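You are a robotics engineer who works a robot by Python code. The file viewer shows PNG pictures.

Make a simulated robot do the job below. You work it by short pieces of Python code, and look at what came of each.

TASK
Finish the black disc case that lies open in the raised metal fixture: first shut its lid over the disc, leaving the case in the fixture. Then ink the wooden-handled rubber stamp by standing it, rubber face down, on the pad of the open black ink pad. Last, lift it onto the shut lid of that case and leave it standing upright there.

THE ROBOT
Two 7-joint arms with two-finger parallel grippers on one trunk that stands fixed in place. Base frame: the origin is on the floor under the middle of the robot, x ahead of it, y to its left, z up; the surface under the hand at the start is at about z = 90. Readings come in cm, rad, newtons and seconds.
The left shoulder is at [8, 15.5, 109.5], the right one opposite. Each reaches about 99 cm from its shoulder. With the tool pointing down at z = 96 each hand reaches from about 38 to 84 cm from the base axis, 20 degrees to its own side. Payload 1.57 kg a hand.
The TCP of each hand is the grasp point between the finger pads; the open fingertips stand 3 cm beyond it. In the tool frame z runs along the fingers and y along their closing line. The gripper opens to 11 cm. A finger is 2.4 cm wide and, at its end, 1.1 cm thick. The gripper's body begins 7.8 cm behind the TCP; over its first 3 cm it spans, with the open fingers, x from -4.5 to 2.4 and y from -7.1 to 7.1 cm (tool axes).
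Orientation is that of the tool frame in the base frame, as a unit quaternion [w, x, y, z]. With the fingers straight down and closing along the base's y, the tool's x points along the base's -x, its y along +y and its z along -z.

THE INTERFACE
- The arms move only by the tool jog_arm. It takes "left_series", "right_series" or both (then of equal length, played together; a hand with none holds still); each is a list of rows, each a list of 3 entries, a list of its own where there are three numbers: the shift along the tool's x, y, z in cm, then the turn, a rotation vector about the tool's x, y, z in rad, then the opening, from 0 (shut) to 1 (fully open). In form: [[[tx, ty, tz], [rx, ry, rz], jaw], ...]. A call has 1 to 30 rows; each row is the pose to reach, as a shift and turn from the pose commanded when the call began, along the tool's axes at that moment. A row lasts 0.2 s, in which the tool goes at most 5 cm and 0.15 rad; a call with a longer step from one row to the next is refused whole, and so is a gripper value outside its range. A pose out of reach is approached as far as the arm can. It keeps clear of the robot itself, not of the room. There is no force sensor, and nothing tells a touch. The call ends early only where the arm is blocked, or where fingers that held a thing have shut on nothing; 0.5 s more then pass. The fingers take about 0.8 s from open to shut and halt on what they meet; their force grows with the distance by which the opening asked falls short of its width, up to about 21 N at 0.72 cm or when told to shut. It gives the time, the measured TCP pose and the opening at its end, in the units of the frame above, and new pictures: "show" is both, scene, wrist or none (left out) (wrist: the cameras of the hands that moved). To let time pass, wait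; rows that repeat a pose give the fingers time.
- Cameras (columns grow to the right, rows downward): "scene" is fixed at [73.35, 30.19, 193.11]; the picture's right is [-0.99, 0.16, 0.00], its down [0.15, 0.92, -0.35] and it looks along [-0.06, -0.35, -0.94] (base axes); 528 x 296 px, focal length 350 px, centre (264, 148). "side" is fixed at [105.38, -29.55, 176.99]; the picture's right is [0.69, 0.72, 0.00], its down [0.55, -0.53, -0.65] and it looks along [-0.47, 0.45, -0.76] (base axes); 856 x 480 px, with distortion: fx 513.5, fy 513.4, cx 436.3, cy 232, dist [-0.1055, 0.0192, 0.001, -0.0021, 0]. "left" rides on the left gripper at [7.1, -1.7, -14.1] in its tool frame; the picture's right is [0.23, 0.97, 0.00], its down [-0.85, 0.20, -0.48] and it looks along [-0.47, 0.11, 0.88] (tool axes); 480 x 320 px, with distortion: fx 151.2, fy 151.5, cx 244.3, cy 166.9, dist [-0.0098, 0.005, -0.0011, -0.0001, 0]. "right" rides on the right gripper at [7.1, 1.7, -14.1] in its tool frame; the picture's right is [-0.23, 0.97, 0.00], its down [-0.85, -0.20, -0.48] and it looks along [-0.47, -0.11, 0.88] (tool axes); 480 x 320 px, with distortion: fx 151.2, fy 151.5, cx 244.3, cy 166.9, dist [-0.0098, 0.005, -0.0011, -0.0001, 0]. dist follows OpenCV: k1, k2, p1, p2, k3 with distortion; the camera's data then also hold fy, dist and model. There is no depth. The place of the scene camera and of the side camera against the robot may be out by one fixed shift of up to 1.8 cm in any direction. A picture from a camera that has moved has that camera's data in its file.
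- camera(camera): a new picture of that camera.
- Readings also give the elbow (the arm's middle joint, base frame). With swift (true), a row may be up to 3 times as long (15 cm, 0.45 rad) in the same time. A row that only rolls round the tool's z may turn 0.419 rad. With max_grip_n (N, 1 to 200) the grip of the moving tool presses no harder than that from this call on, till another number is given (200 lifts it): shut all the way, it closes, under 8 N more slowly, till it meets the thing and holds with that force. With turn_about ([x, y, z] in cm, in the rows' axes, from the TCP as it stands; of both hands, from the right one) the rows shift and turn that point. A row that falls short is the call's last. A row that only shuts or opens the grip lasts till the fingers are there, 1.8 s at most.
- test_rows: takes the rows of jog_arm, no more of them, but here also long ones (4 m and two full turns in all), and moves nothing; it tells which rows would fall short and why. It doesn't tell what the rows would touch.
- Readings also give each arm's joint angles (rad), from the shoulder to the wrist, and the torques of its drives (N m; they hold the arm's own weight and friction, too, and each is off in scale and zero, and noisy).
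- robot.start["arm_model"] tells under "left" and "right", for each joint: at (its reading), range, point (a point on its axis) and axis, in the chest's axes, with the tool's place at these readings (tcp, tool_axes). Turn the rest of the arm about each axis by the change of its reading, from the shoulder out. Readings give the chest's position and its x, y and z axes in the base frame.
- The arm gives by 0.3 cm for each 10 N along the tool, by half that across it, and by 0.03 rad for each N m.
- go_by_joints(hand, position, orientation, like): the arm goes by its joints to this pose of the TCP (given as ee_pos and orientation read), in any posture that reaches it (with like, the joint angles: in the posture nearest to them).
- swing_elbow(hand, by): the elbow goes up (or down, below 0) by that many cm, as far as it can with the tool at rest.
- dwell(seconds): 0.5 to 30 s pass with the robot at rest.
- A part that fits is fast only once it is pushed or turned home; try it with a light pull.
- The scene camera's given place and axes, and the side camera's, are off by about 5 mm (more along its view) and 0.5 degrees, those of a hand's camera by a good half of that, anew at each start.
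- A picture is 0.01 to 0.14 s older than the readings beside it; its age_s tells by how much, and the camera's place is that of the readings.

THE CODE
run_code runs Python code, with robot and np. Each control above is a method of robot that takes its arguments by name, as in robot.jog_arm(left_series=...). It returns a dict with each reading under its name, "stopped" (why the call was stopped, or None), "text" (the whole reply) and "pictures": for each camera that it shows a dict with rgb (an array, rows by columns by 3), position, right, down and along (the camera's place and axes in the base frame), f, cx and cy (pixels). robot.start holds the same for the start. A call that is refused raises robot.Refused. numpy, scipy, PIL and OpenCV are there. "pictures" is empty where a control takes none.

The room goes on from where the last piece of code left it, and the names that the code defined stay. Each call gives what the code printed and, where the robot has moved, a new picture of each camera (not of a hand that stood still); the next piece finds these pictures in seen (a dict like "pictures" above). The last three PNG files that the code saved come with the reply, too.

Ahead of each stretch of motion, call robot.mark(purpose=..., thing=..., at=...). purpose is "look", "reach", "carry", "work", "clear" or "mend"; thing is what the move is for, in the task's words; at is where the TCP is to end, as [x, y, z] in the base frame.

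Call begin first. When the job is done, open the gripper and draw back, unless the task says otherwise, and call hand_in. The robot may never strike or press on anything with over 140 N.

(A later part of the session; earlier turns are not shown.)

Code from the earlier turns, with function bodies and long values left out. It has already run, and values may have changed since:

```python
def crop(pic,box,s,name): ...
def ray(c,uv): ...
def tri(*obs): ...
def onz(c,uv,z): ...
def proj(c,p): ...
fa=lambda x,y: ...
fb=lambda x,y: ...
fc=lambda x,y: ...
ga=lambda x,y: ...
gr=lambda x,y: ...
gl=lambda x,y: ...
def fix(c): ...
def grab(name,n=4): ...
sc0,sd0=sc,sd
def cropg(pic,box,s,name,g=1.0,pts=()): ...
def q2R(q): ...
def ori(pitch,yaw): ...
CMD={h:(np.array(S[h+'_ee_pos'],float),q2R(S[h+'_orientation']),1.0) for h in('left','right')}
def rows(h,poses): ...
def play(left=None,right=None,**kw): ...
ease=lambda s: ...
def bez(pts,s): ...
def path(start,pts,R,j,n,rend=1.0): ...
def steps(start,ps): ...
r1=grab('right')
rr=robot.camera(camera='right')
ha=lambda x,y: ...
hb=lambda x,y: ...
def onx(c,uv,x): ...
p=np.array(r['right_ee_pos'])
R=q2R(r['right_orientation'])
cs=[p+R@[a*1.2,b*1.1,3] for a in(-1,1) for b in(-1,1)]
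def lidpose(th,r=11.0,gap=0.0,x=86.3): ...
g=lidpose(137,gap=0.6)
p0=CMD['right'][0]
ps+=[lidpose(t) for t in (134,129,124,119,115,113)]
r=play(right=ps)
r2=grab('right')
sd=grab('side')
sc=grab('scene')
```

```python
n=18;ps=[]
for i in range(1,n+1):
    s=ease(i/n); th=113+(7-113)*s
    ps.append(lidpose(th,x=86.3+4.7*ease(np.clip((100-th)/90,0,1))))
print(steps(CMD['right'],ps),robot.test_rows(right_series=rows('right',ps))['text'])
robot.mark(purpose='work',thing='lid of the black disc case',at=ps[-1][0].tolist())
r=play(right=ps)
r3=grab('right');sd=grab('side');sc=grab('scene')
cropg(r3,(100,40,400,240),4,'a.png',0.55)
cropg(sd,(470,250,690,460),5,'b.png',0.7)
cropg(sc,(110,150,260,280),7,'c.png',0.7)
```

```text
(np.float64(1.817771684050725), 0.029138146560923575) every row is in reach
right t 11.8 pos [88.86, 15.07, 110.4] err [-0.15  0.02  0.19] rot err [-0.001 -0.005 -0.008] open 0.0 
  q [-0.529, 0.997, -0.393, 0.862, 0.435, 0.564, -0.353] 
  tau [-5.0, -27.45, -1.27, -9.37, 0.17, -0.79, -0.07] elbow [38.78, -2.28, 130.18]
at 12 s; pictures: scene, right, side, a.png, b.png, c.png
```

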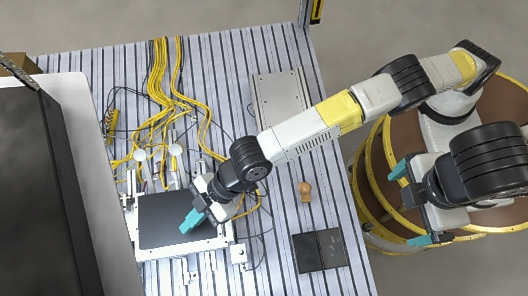

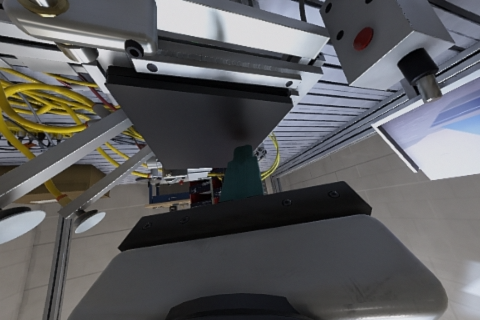

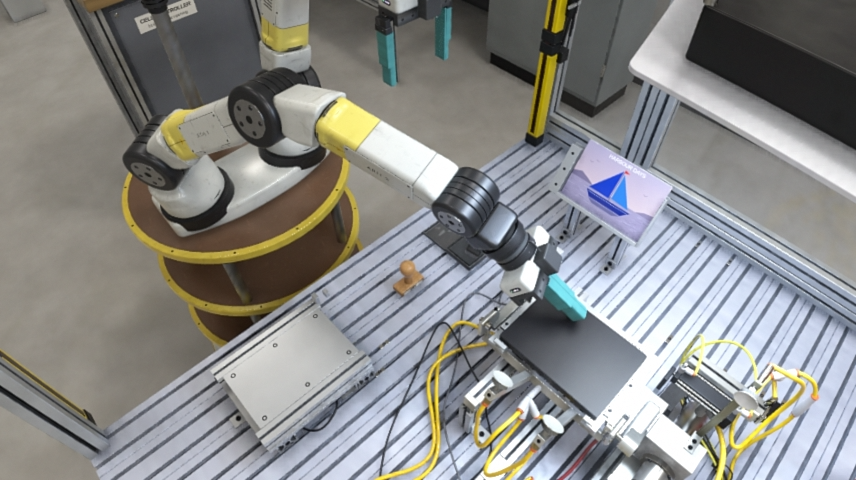

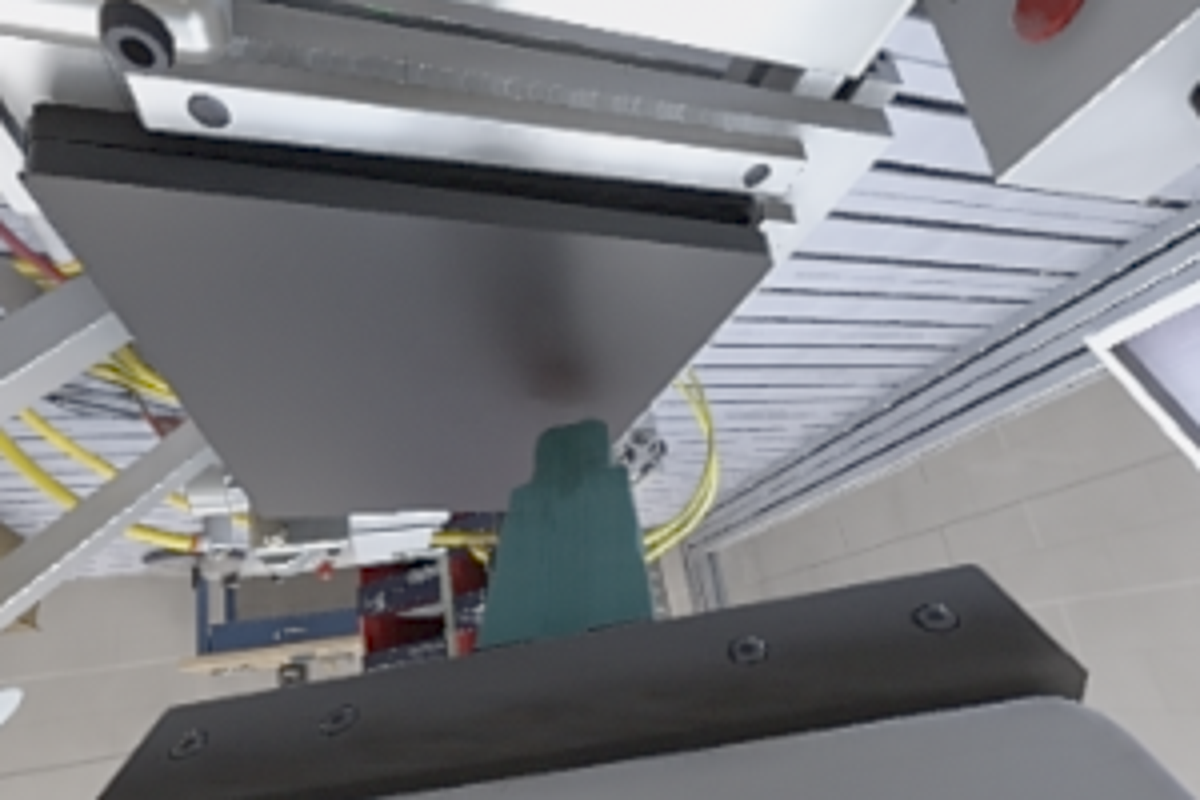

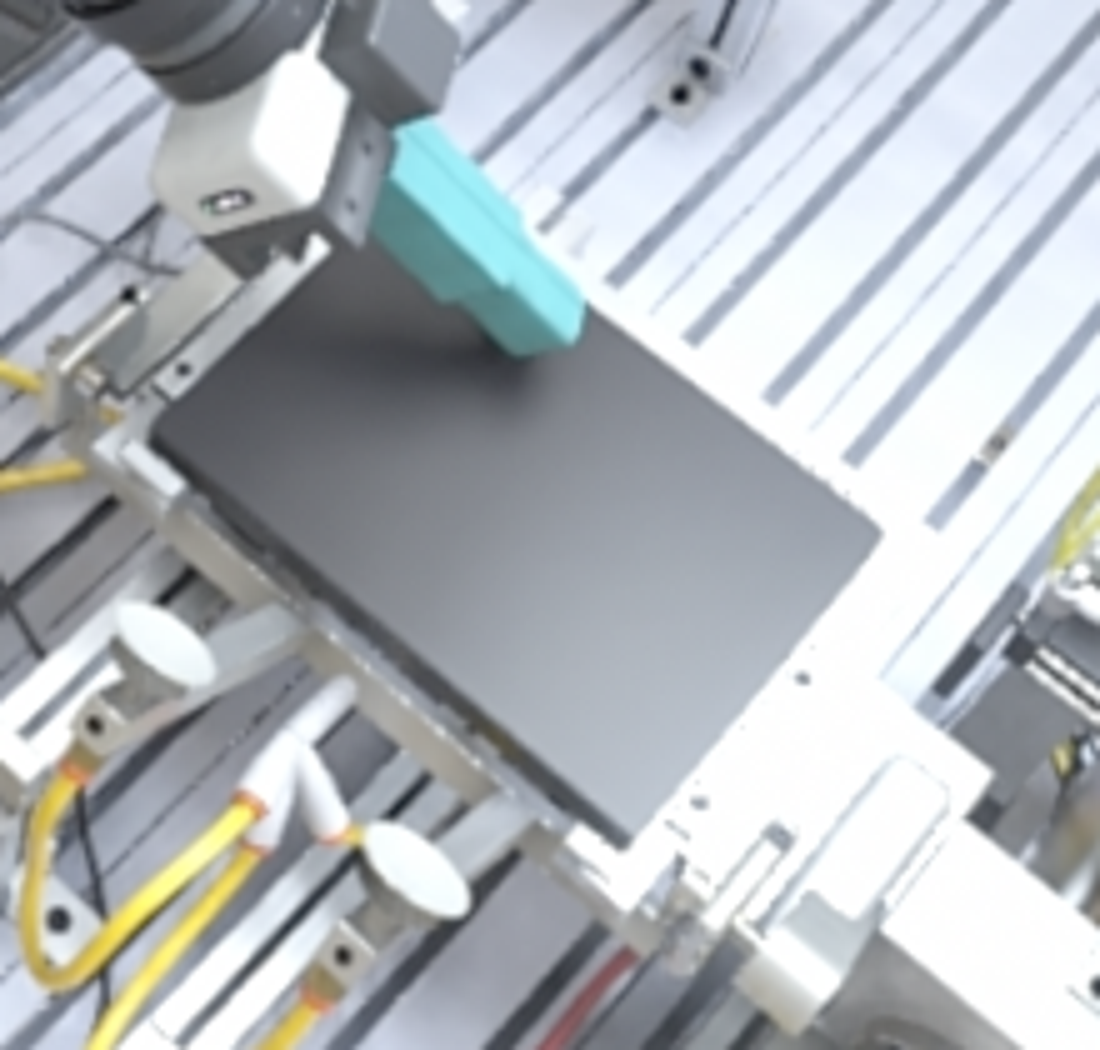

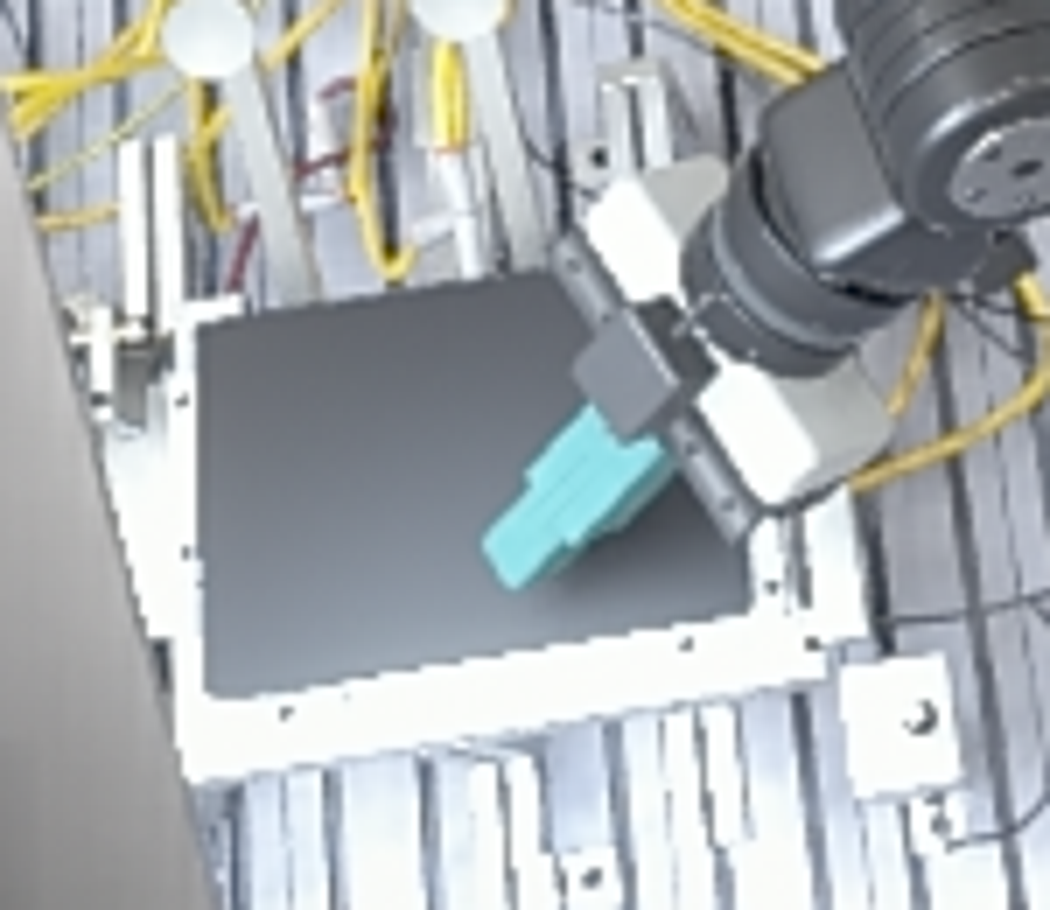

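```python
ia=lambda x,y:(100+x/4-.5,40+y/4-.5)
ib=lambda x,y:(470+x/5-.5,250+y/5-.5)
ic=lambda x,y:(110+x/7-.5,150+y/7-.5)
print('screw1',tri((r3,ia(209,110)),(sd,ib(182,370)),(sc0,fa(696,507))))
print('screw2',tri((r3,ia(757,176)),(sd0,fb(460,193)),(sc,ic(771,586))))
print('hinge near top',tri((r3,ia(24,174)),(sd,ib(152,425))))
print('free near top',tri((r3,ia(771,258)),(sc,ic(752,608))))
print('hinge far top',tri((r3,ia(257,516)),(sd,ib(636,835)),(sc,ic(196,325))),tri((sd,ib(636,835)),(sc,ic(196,325))))
print('free far top',tri((sd,ib(884,535)),(sc,ic(207,700))))
for n,q in[('hinge top',(26,172)),('hinge seam',(30,140)),('free top',(768,255)),('free lid bottom',(758,226)),('free base',(752,193))]:
    print(n,onx(r3,ia(*q),83.35))
print(r3['position'])
cropg(r3,(100,50,310,120),7,'a.png',0.4)
```

```text
screw1 (array([ 82.69,   8.04, 105.59]), [0.25, 0.19, 0.23])
screw2 (array([ 82.7 ,  17.92, 105.63]), [0.17, 0.12, 0.21])
hinge near top (array([ 83.72,   5.44, 106.27]), [0.13, 0.13])
free near top (array([ 83.38,  18.64, 106.95]), [0.34, 0.34])
hinge far top (array([102.22,   5.46, 106.17]), [0.12, 0.09, 0.13]) (array([102.24,   5.54, 105.99]), [0.07, 0.07])
free far top (array([102.21,  18.9 , 106.1 ]), [0.03, 0.03])
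hinge top [ 83.35   5.79 106.67]
hinge seam [ 83.35   5.81 106.11]
free top [ 83.35  18.1  107.18]
free lid bottom [ 83.35  18.06 106.48]
free base [ 83.35  18.14 105.64]
[ 74.67  10.11 114.63]
at 12 s; pictures: a.png
```

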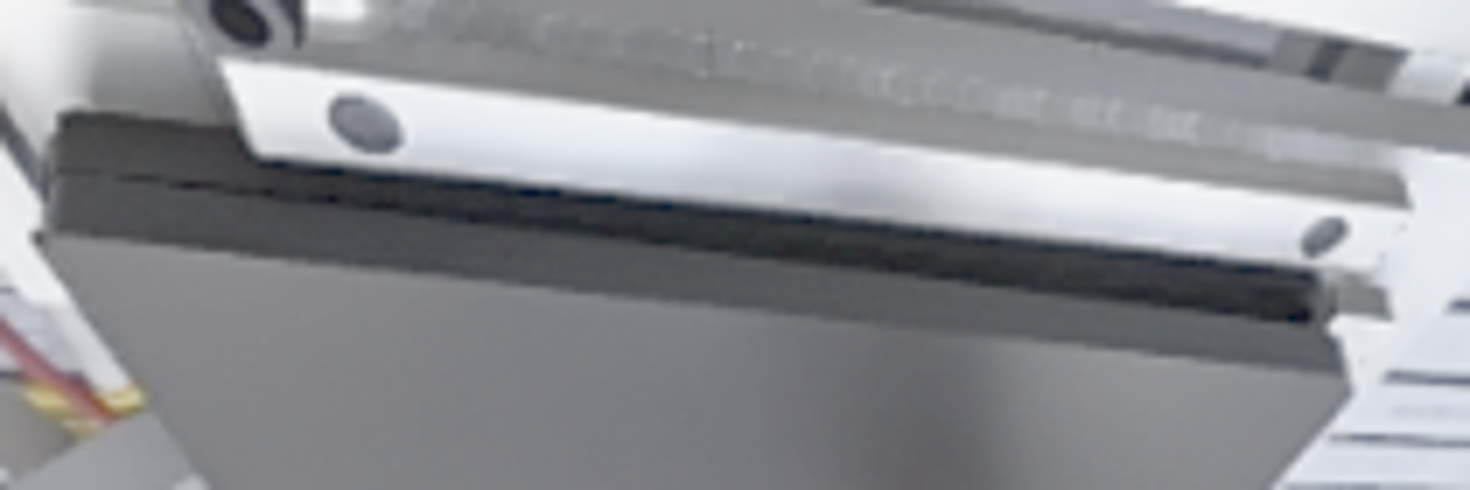

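```python
p0,R0,_=CMD['right']
ps=[(p0+d,R0,0.0) for d in np.array([[.3,.2,-.2],[.8,.5,-.55],[1,.6,-.9],[1,.6,-1.2],[1,.6,-1.45],[1,.6,-1.65],[1,.6,-1.75]])]
print(robot.test_rows(right_series=rows('right',ps))['text'])
robot.mark(purpose='work',thing='lid of the black disc case',at=ps[-1][0].tolist())
r=play(right=ps)
r4=grab('right')
cropg(r4,(80,45,320,135),6,'a.png',0.4)
```

```text
every row is in reach
right t 13.3 pos [89.98, 15.76, 108.91] err [-0.03  0.11  0.45] rot err [-0.    -0.007 -0.006] open 0.0 
  q [-0.513, 1.052, -0.391, 0.789, 0.435, 0.578, -0.337] 
  tau [-4.79, -26.29, -1.06, -7.59, 0.1, -0.47, -0.09] elbow [39.65, -1.95, 128.37]
at 13 s; pictures: scene, right, side, a.png
```

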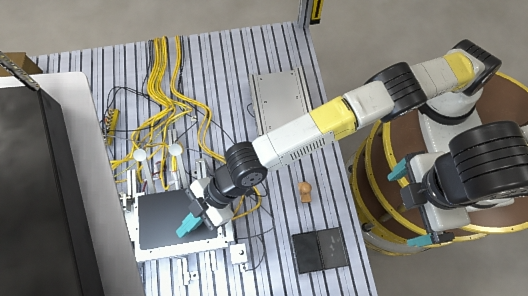

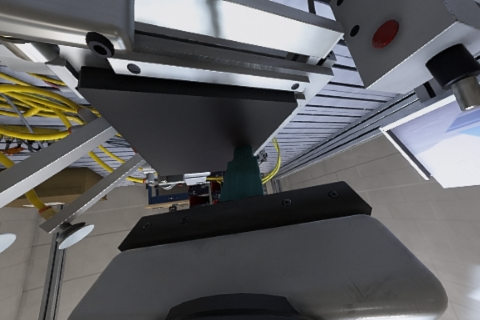

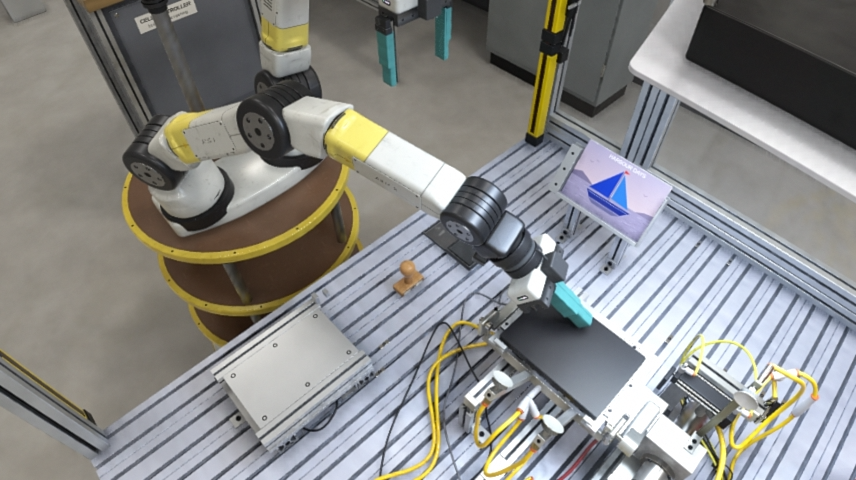

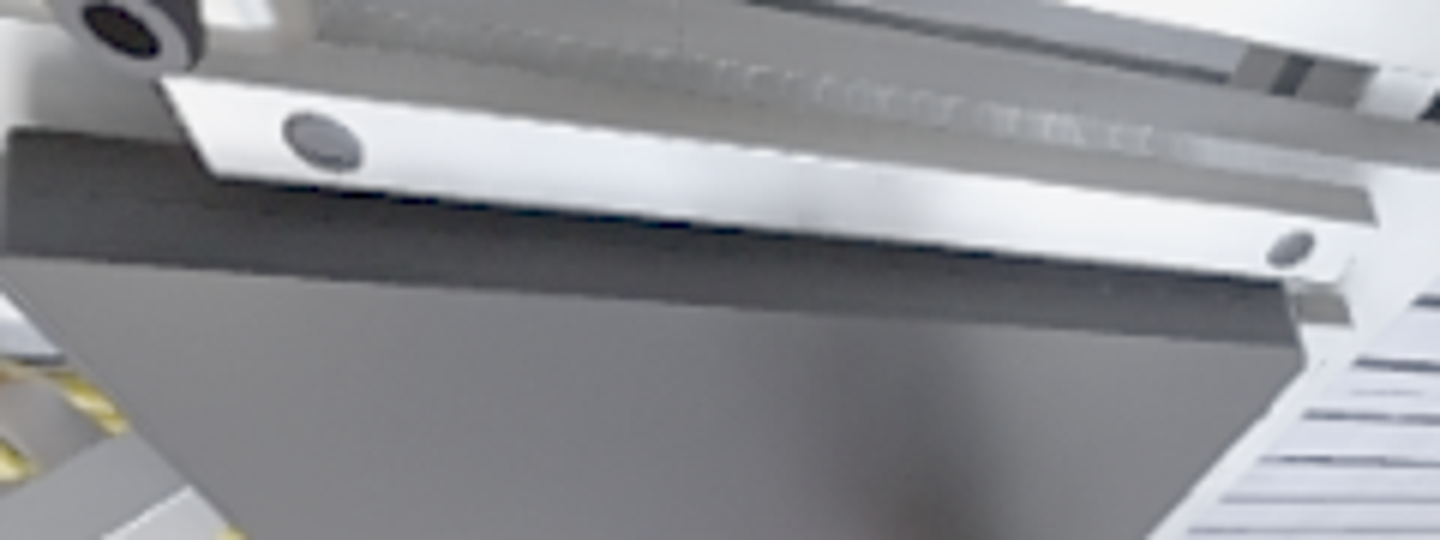

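```python
p0,R0,_=CMD['right']
ps=[(p0+[0,0,d],R0,0.0) for d in (-.15,-.3)]
robot.mark(purpose='work',thing='lid of the black disc case',at=ps[-1][0].tolist())
r=play(right=ps)
r5=grab('right')
cropg(r5,(80,45,320,135),6,'a.png',0.4)
ps=path(CMD['right'],[p0+[0,0,1.5],p0+[-1.5,-1,2.5]],R0,0.0,4)
robot.mark(purpose='clear',thing='lid of the black disc case',at=ps[-1][0].tolist())
r=play(right=ps)
r6=grab('right')
cropg(r6,(100,50,310,120),7,'b.png',0.4)
```

```text
right t 14.1 pos [89.96, 15.76, 108.89] err [-0.05  0.11  0.73] rot err [ 0.002 -0.012  0.001] open 0.0 
  q [-0.532, 1.058, -0.44, 0.799, 0.501, 0.569, -0.361] 
  tau [-3.69, -20.08, -1.49, -4.44, -0.08, 0.55, -0.02] elbow [39.89, -1.49, 127.95]
right t 15.2 pos [88.4, 14.66, 111.03] err [-0.11  0.01  0.07] rot err [ 0.004 -0.002  0.001] open 0.0 
  q [-0.553, 0.974, -0.44, 0.897, 0.489, 0.567, -0.375] 
  tau [-4.34, -27.93, -2.08, -9.76, 0.11, -0.8, -0.03] elbow [37.92, -2.02, 131.25]
at 15 s; pictures: scene, right, side, a.png, b.png
```

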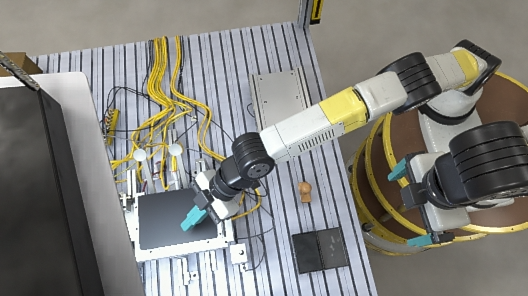

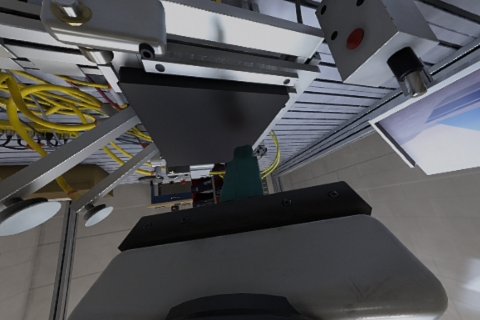

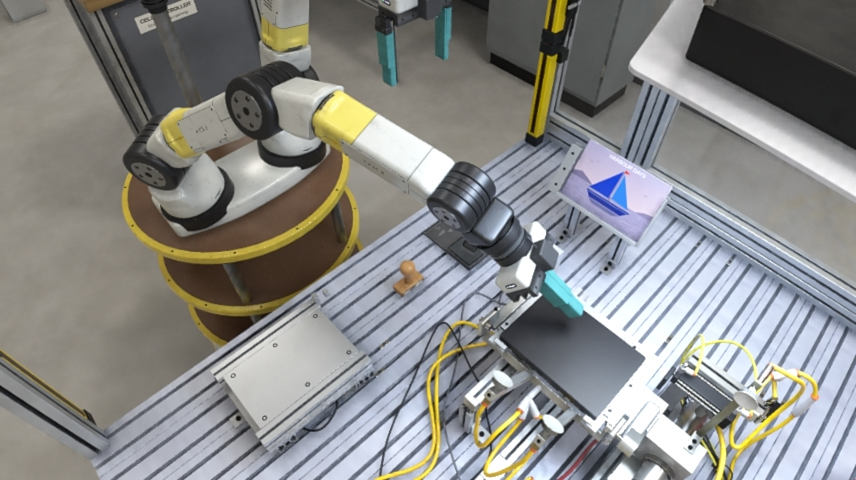

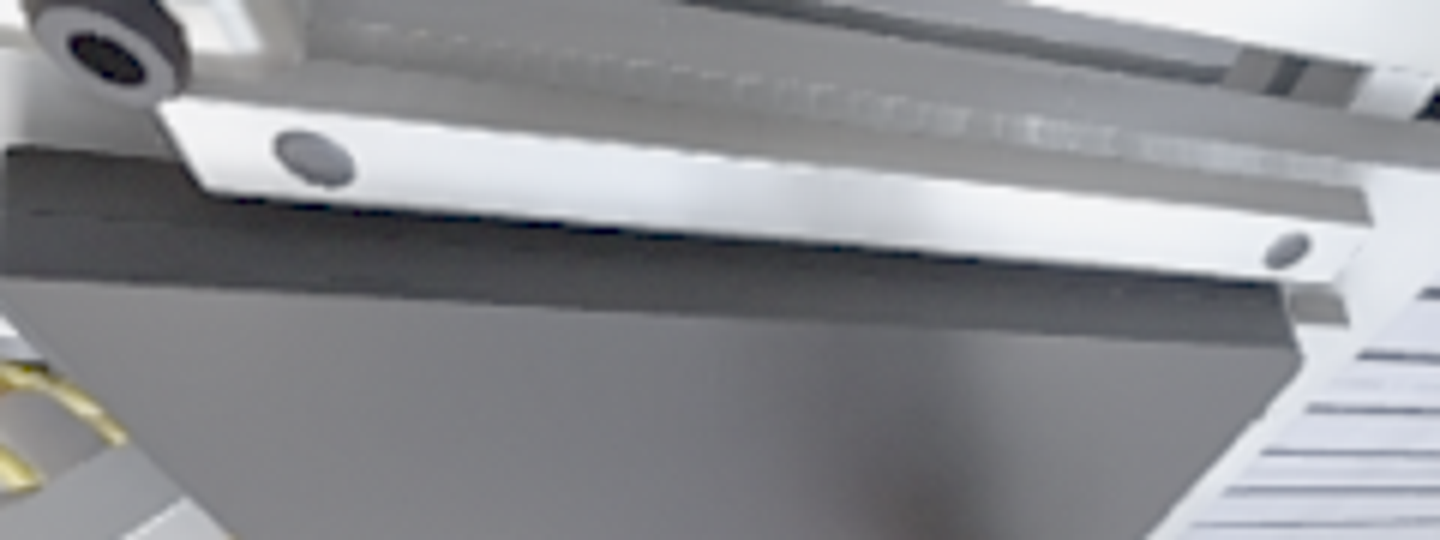

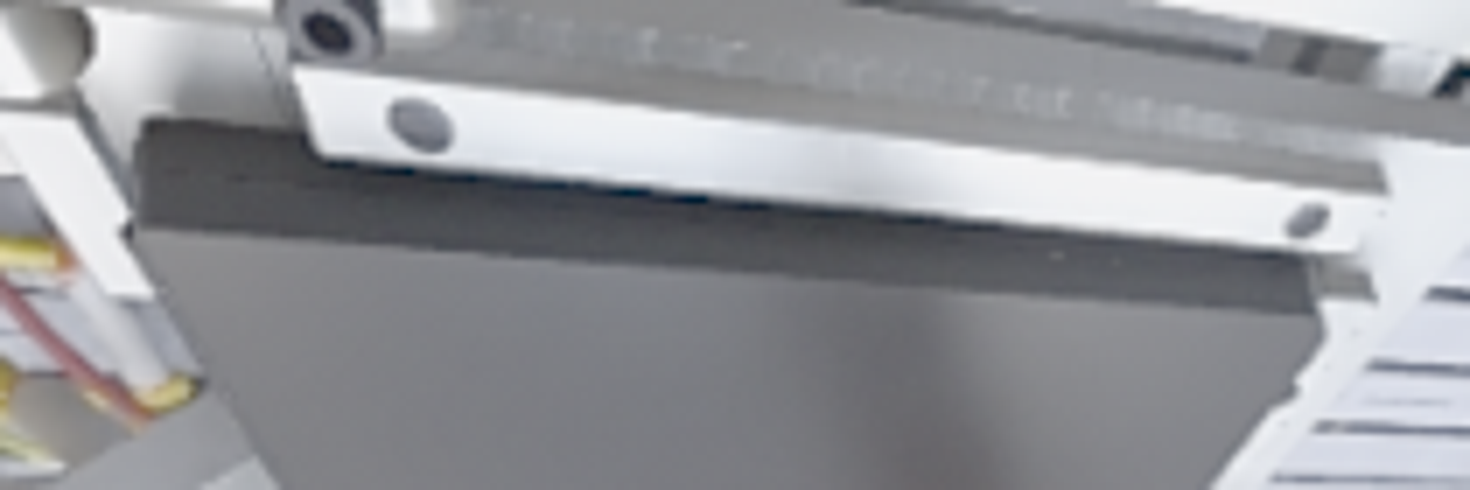

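```python
Rg=ori(48,0);K=np.array([57.9,7.85,96.5])
pr=path(CMD['right'],[[84,11,124],[70,-8,128],[60,-22,126]],ori(55,8),0.0,16)
pl=path(CMD['left'],[[48,20,118],K-13*Rg[:,2],K-6.5*Rg[:,2]],Rg,0.55,16,0.9)
print(steps(CMD['right'],pr),steps(CMD['left'],pl))
pr=pr+[pr[-1]]*7; pl=[CMD['left']]*7+pl
t=robot.test_rows(right_series=rows('right',pr),left_series=rows('left',pl))['text'];print(t)
if 'every row' in t and steps(CMD['right'],pr)[0]<5:
    robot.mark(purpose='reach',thing='wooden-handled rubber stamp',at=pl[-1][0].tolist())
    r=play(left=pl,right=pr)
    l1=grab('left');sd=grab('side');sc=grab('scene')
    cropg(l1,(130,50,370,220),5,'a.png',0.8,[K])
    cropg(sd,(330,180,520,320),6,'b.png',0.8,[K])
    cropg(sc,(270,150,400,290),7,'c.png',0.8,[K])
```

```text
(np.float64(5.156725288864197), 0.03471859311767666) (np.float64(3.695863272573378), 0.07631074833967584)
every row is in reach
at 15 s; pictures: scene, side
```

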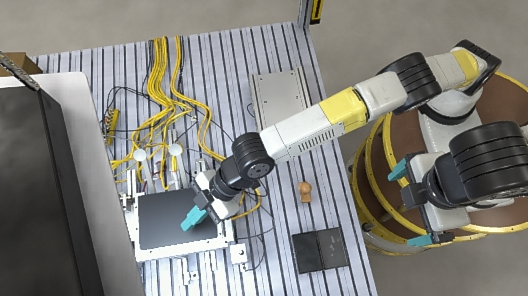

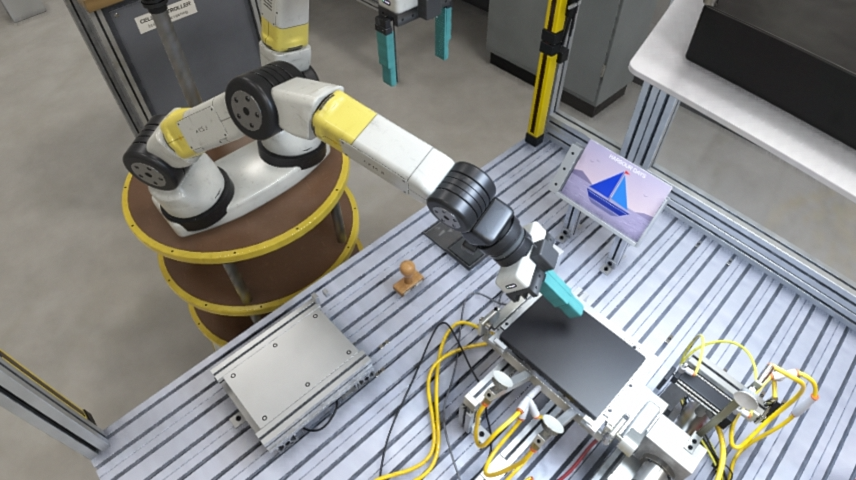

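```python
pr=path(CMD['right'],[[84,11,124],[70,-8,128],[60,-22,126]],ori(55,8),1.0,18)
pl=path(CMD['left'],[[48,20,118],K-13*Rg[:,2],K-6.5*Rg[:,2]],Rg,0.55,16,0.9)
pr=pr+[pr[-1]]*6; pl=[CMD['left']]*8+pl
robot.mark(purpose='reach',thing='wooden-handled rubber stamp',at=pl[-1][0].tolist())
r=play(left=pl,right=pr)
l1=grab('left');sd=grab('side');sc=grab('scene')
cropg(l1,(130,50,370,220),5,'a.png',0.8,[K])
cropg(sd,(330,180,520,320),6,'b.png',0.8,[K])
cropg(sc,(270,150,400,290),7,'c.png',0.8,[K])
```

```text
left t 21.1 pos [53.48, 7.82, 101.53] err [-0.07 -0.03  0.2 ] rot err [ 0.003  0.003 -0.003] open 6.1 
  q [-0.038, 0.19, 0.29, 2.478, -2.075, 0.424, 2.227] 
  tau [-2.36, -12.59, 1.97, -5.3, -0.2, 0.47, -0.09] elbow [18.83, 19.96, 147.28]
right t 21.1 pos [59.96, -22.08, 125.91] err [-0.04 -0.08 -0.09] rot err [ 0.001 -0.004 -0.004] open 10.92 
  q [-0.763, -0.038, -0.801, 1.765, -0.072, 0.791, -0.208] 
  tau [-2.62, -5.44, 1.85, -9.45, 0.04, -0.63, -0.01] elbow [10.85, -22.92, 148.12]
at 21 s; pictures: scene, right, left, side, a.png, b.png, c.png
```

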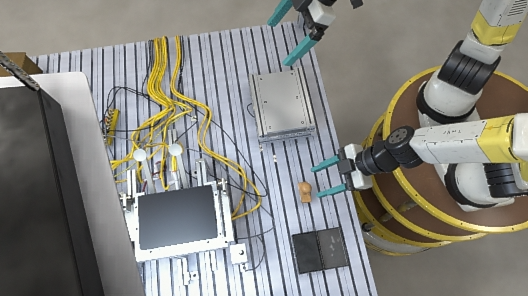

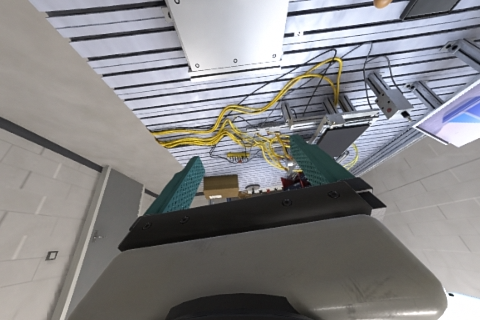

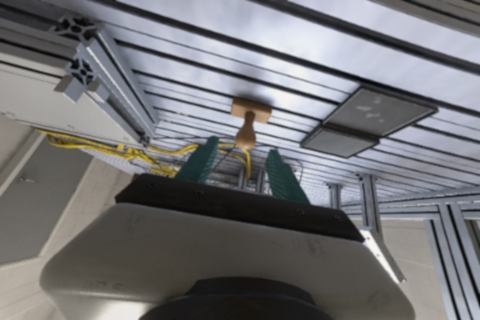

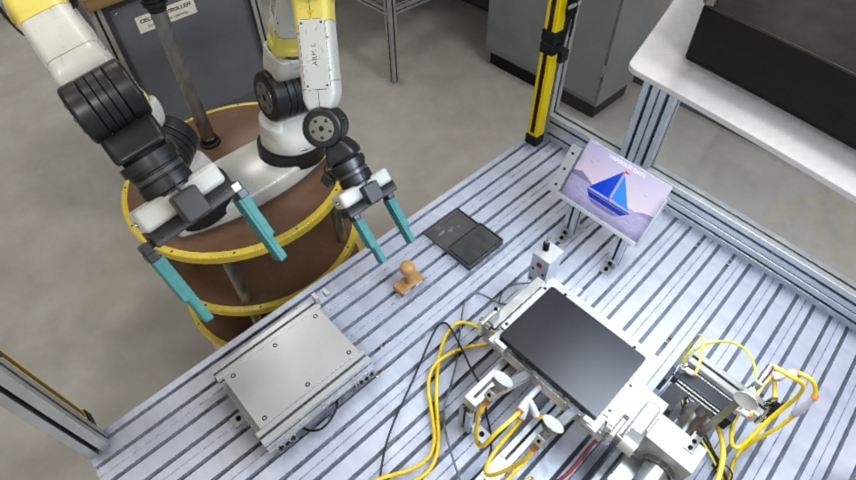

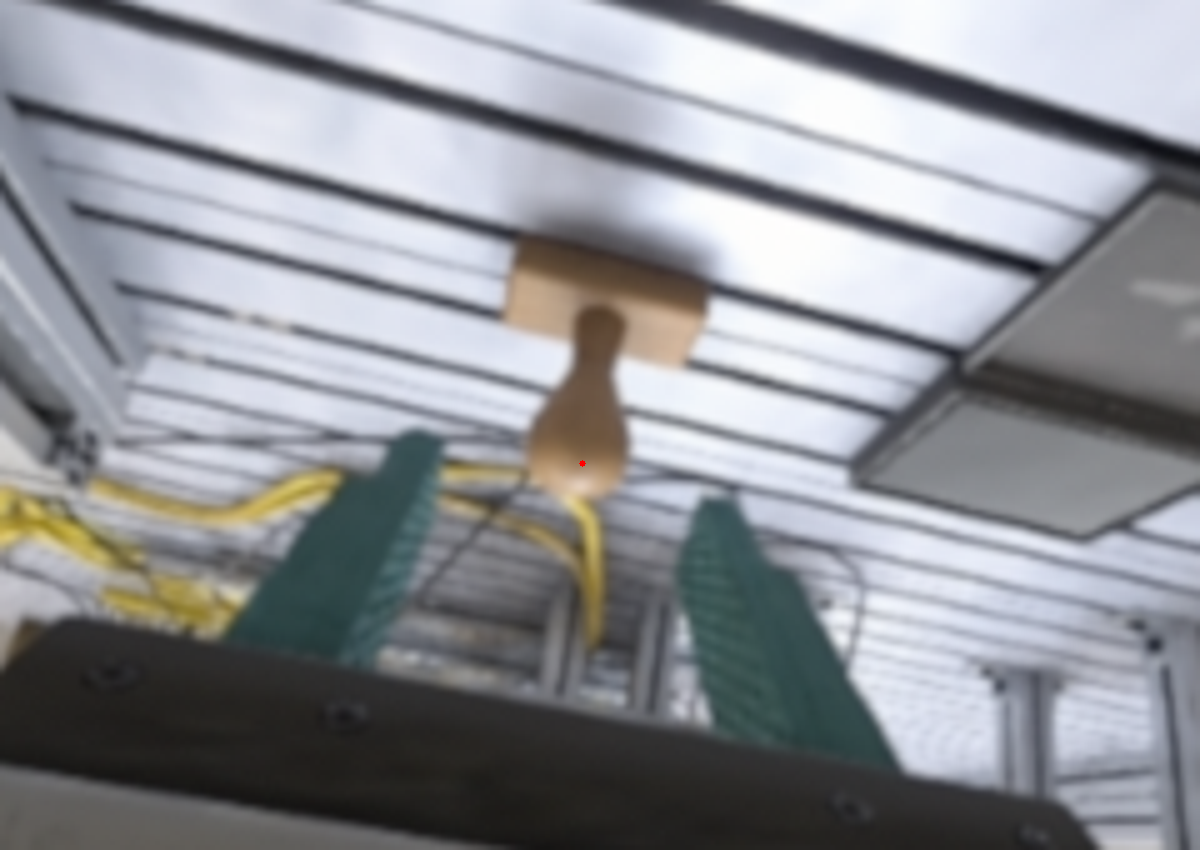

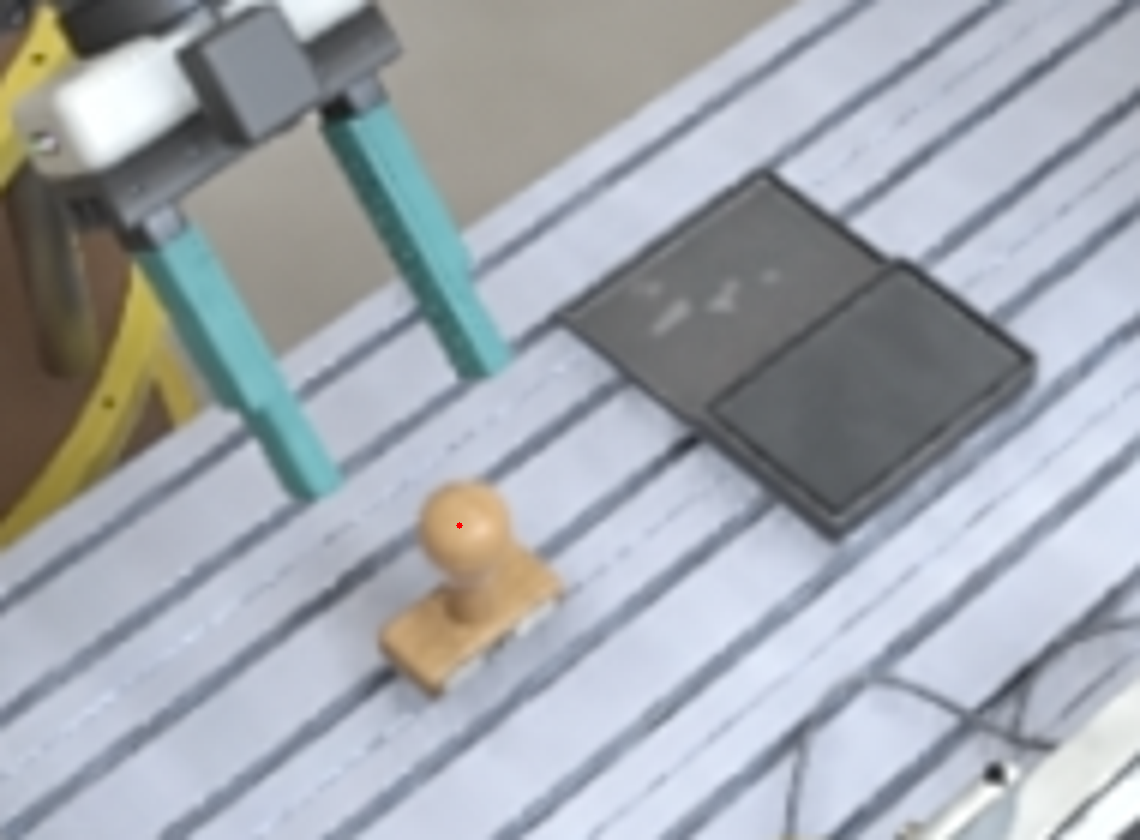

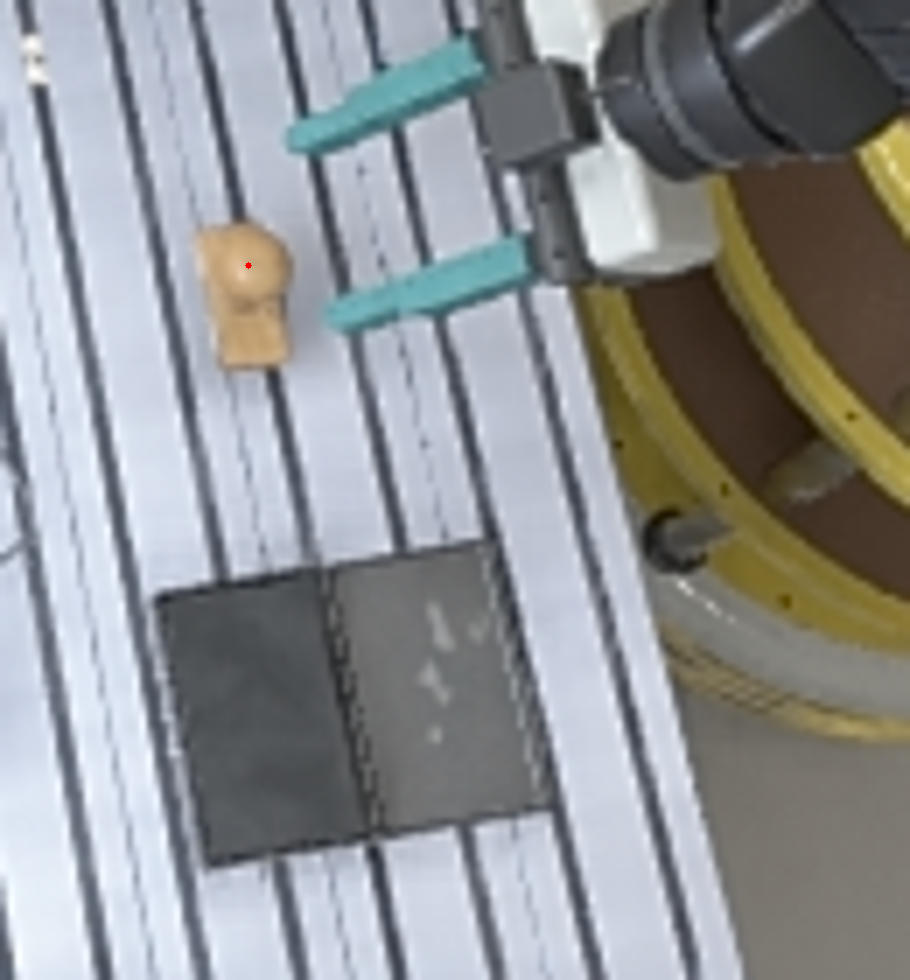

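```python
ja=lambda x,y:(130+x/5-.5,50+y/5-.5)
jb=lambda x,y:(330+x/6-.5,180+y/6-.5)
jc=lambda x,y:(270+x/7-.5,150+y/7-.5)
print('knob',tri((l1,ja(578,448)),(sd,jb(464,526)),(sc,jc(251,264))))
print('pad far -y',tri((l1,ja(880,486)),(sd,jb(836,511)),(sc,jc(162,603))))
print('pad far +y',tri((l1,ja(1080,535)),(sd,jb(1024,359)),(sc,jc(213,856))))
print('pad near -y',tri((l1,ja(965,393)),(sd,jb(714,407)),(sc,jc(317,578))))
print('smudge',tri((l1,ja(1170,293)),(sd,jb(672,316)),(sc,jc(440,628))))
print('stamp far -y',tri((l1,ja(503,322)),(sd,jb(434,678)),(sc,jc(196,233))))
print('stamp far +y',tri((l1,ja(682,366)),(sd,jb(563,578)),(sc,jc(220,363))))
print('table mark',tri((sd0,(383.5,344)),(sc0,(260.5,148))),tri((l1,ja(260,320)),(sc,jc(36,60))))
p=np.array(r['left_ee_pos']);R=q2R(r['left_orientation'])
print(p+R@[0,-3.55,3],tri((l1,ja(418,452)),(sd,jb(320,486)),(sc,jc(300,137))))
print(p+R@[0,3.55,3],tri((l1,ja(705,520)),(sd,jb(486,364)),(sc,jc(340,316))))
ps=[(K,Rg,.5),(K+[0,0,5],Rg,.3),([60.3,25,102],Rg,.3),([60.3,25,97.8],Rg,.3),([62,22,119],Rg,.3),([90,12,119],Rg,.3),([92,12,112.5],Rg,.3)]
print(robot.test_rows(left_series=rows('left',ps))['text'])
```

```text
knob (array([57.8 ,  7.8 , 96.19]), [0.19, 0.26, 0.09])
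pad far -y (array([63.44, 20.11, 91.37]), [0.1, 0.09, 0.12])
pad far +y (array([63.51, 29.75, 91.37]), [0.47, 0.24, 0.33])
pad near -y (array([57.19, 19.94, 91.33]), [0.42, 0.34, 0.27])
smudge (array([52.47, 22.59, 90.37]), [0.31, 0.18, 0.29])
stamp far -y (array([59.12,  4.95, 91.57]), [0.3, 0.32, 0.03])
stamp far +y (array([59.16, 10.81, 91.59]), [0.22, 0.33, 0.14])
table mark (array([68.33, -6.14, 96.9 ]), [0.39, 0.39]) (array([64.42, -4.55, 89.89]), [0.06, 0.06])
[55.48258249  4.26096778 99.31066383] (array([55.15,  3.88, 99.06]), [0.34, 0.55, 0.35])
[55.4794579  11.36089677 99.27906282] (array([55.16, 11.14, 99.07]), [0.4, 0.49, 0.13])
every row is in reach
at 21 s; pictures: scene, side
```

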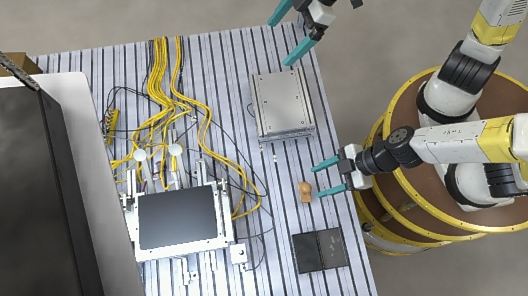

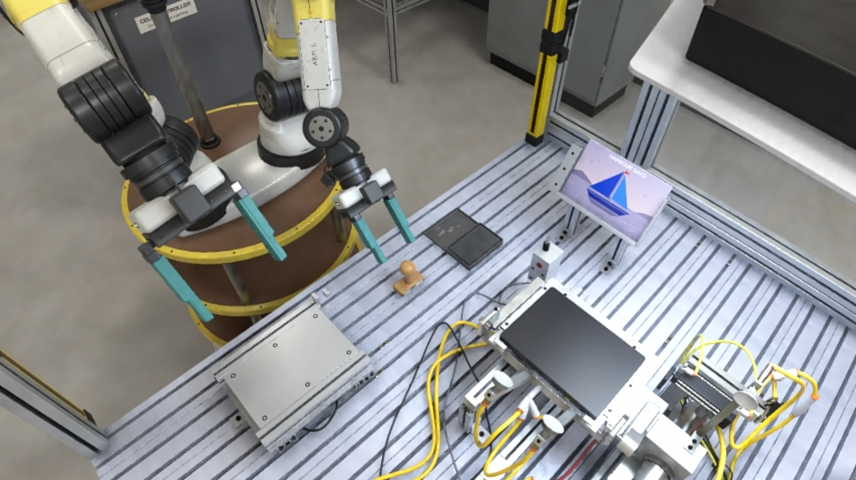

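```python
K=np.array([57.98,7.9,96.2])
ps=path(CMD['left'],[K],Rg,0.45,7)
robot.mark(purpose='reach',thing='wooden-handled rubber stamp',at=K.tolist())
r=play(left=ps+[(K,Rg,0.0)],max_grip_n=15)
rg=r
l2=grab('left');sd=grab('side')
cropg(l2,(150,40,350,200),5,'a.png',0.8)
cropg(sd,(330,180,520,320),6,'b.png',0.8)
```

```text
left t 24.4 pos [57.99, 7.78, 96.38] err [ 0.01 -0.12  0.18] rot err [ 0.     0.003 -0.004] open 3.02 
  q [0.03, 0.405, 0.311, 2.384, -2.288, 0.513, 2.368] 
  tau [-2.8, -16.99, 2.9, -4.4, -0.32, 0.65, -0.05] elbow [26.59, 20.5, 143.74]
at 24 s; pictures: scene, left, side, a.png, b.png
```

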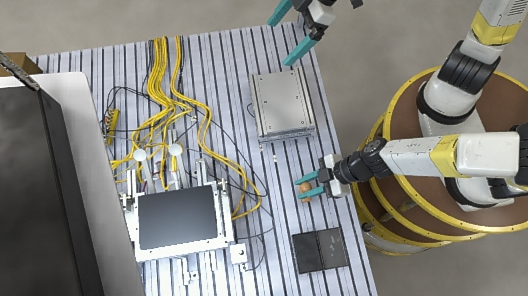

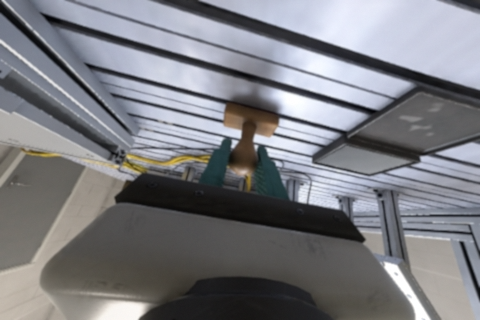

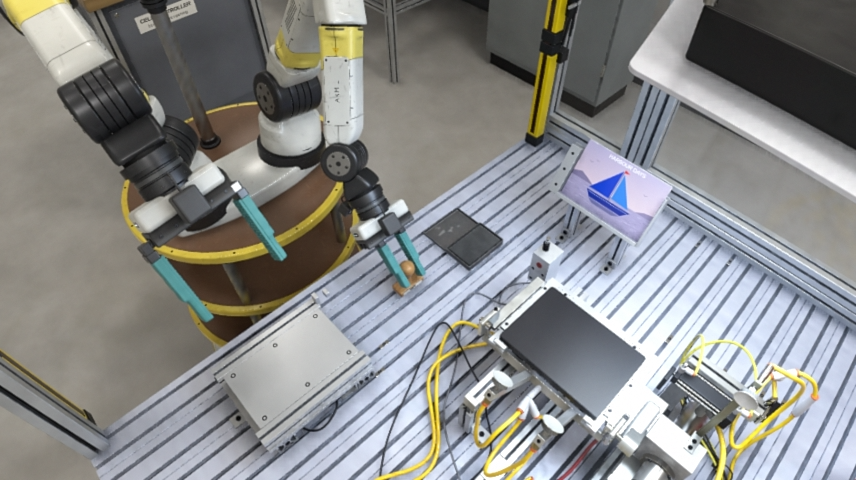

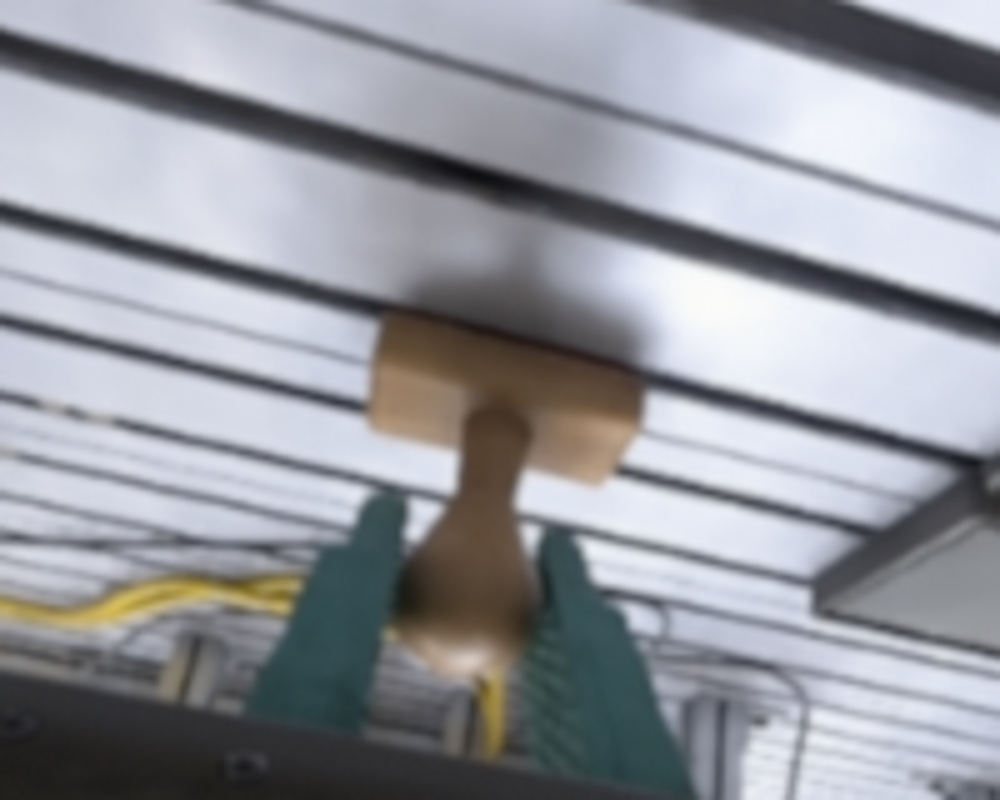

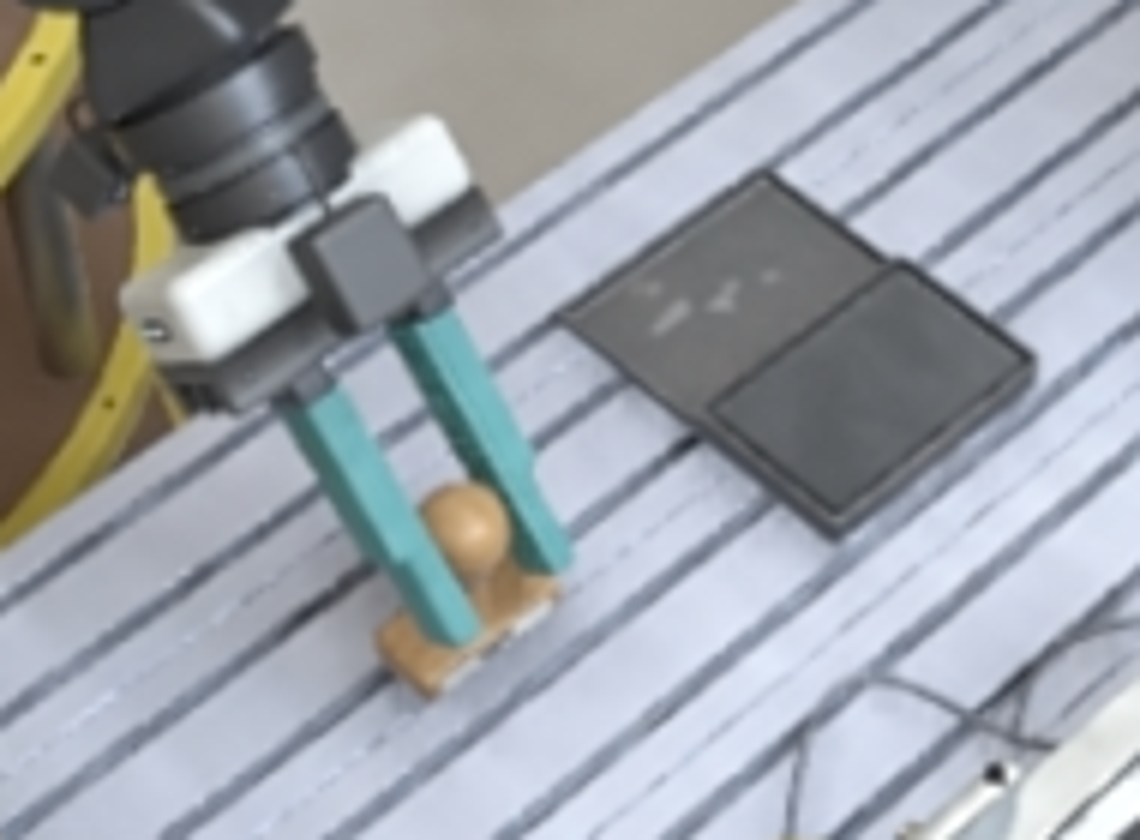

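```python
T=np.array([60.5,25.0,98.3])
ps=path(CMD['left'],[K+[0,0,7],T+[0,0,5],T],Rg,0.0,13)
print(steps(CMD['left'],ps),robot.test_rows(left_series=rows('left',ps))['text'])
robot.mark(purpose='carry',thing='rubber stamp onto the pad of the ink pad',at=[60.5,25.0,97.5])
r=play(left=ps)
l3=grab('left');sd=grab('side');sc=grab('scene')
cropg(l3,(150,40,350,200),5,'a.png',0.7)
cropg(sd,(400,160,540,290),7,'b.png',0.8)
cropg(sc,(270,200,380,296),8,'c.png',0.8)
```

```text
(np.float64(2.978592698595589), 0.0) every row is in reach
left t 27.6 pos [60.39, 25.05, 98.37] err [-0.11  0.05  0.07] rot err [ 0.003 -0.003 -0.003] open 3.02 
  q [0.728, 0.356, 0.574, 2.292, -2.583, 0.25, 2.229] 
  tau [-3.32, -16.99, 3.6, -5.03, -0.14, 0.52, -0.01] elbow [21.62, 30.53, 142.94]
at 28 s; pictures: scene, left, side, a.png, b.png, c.png
```

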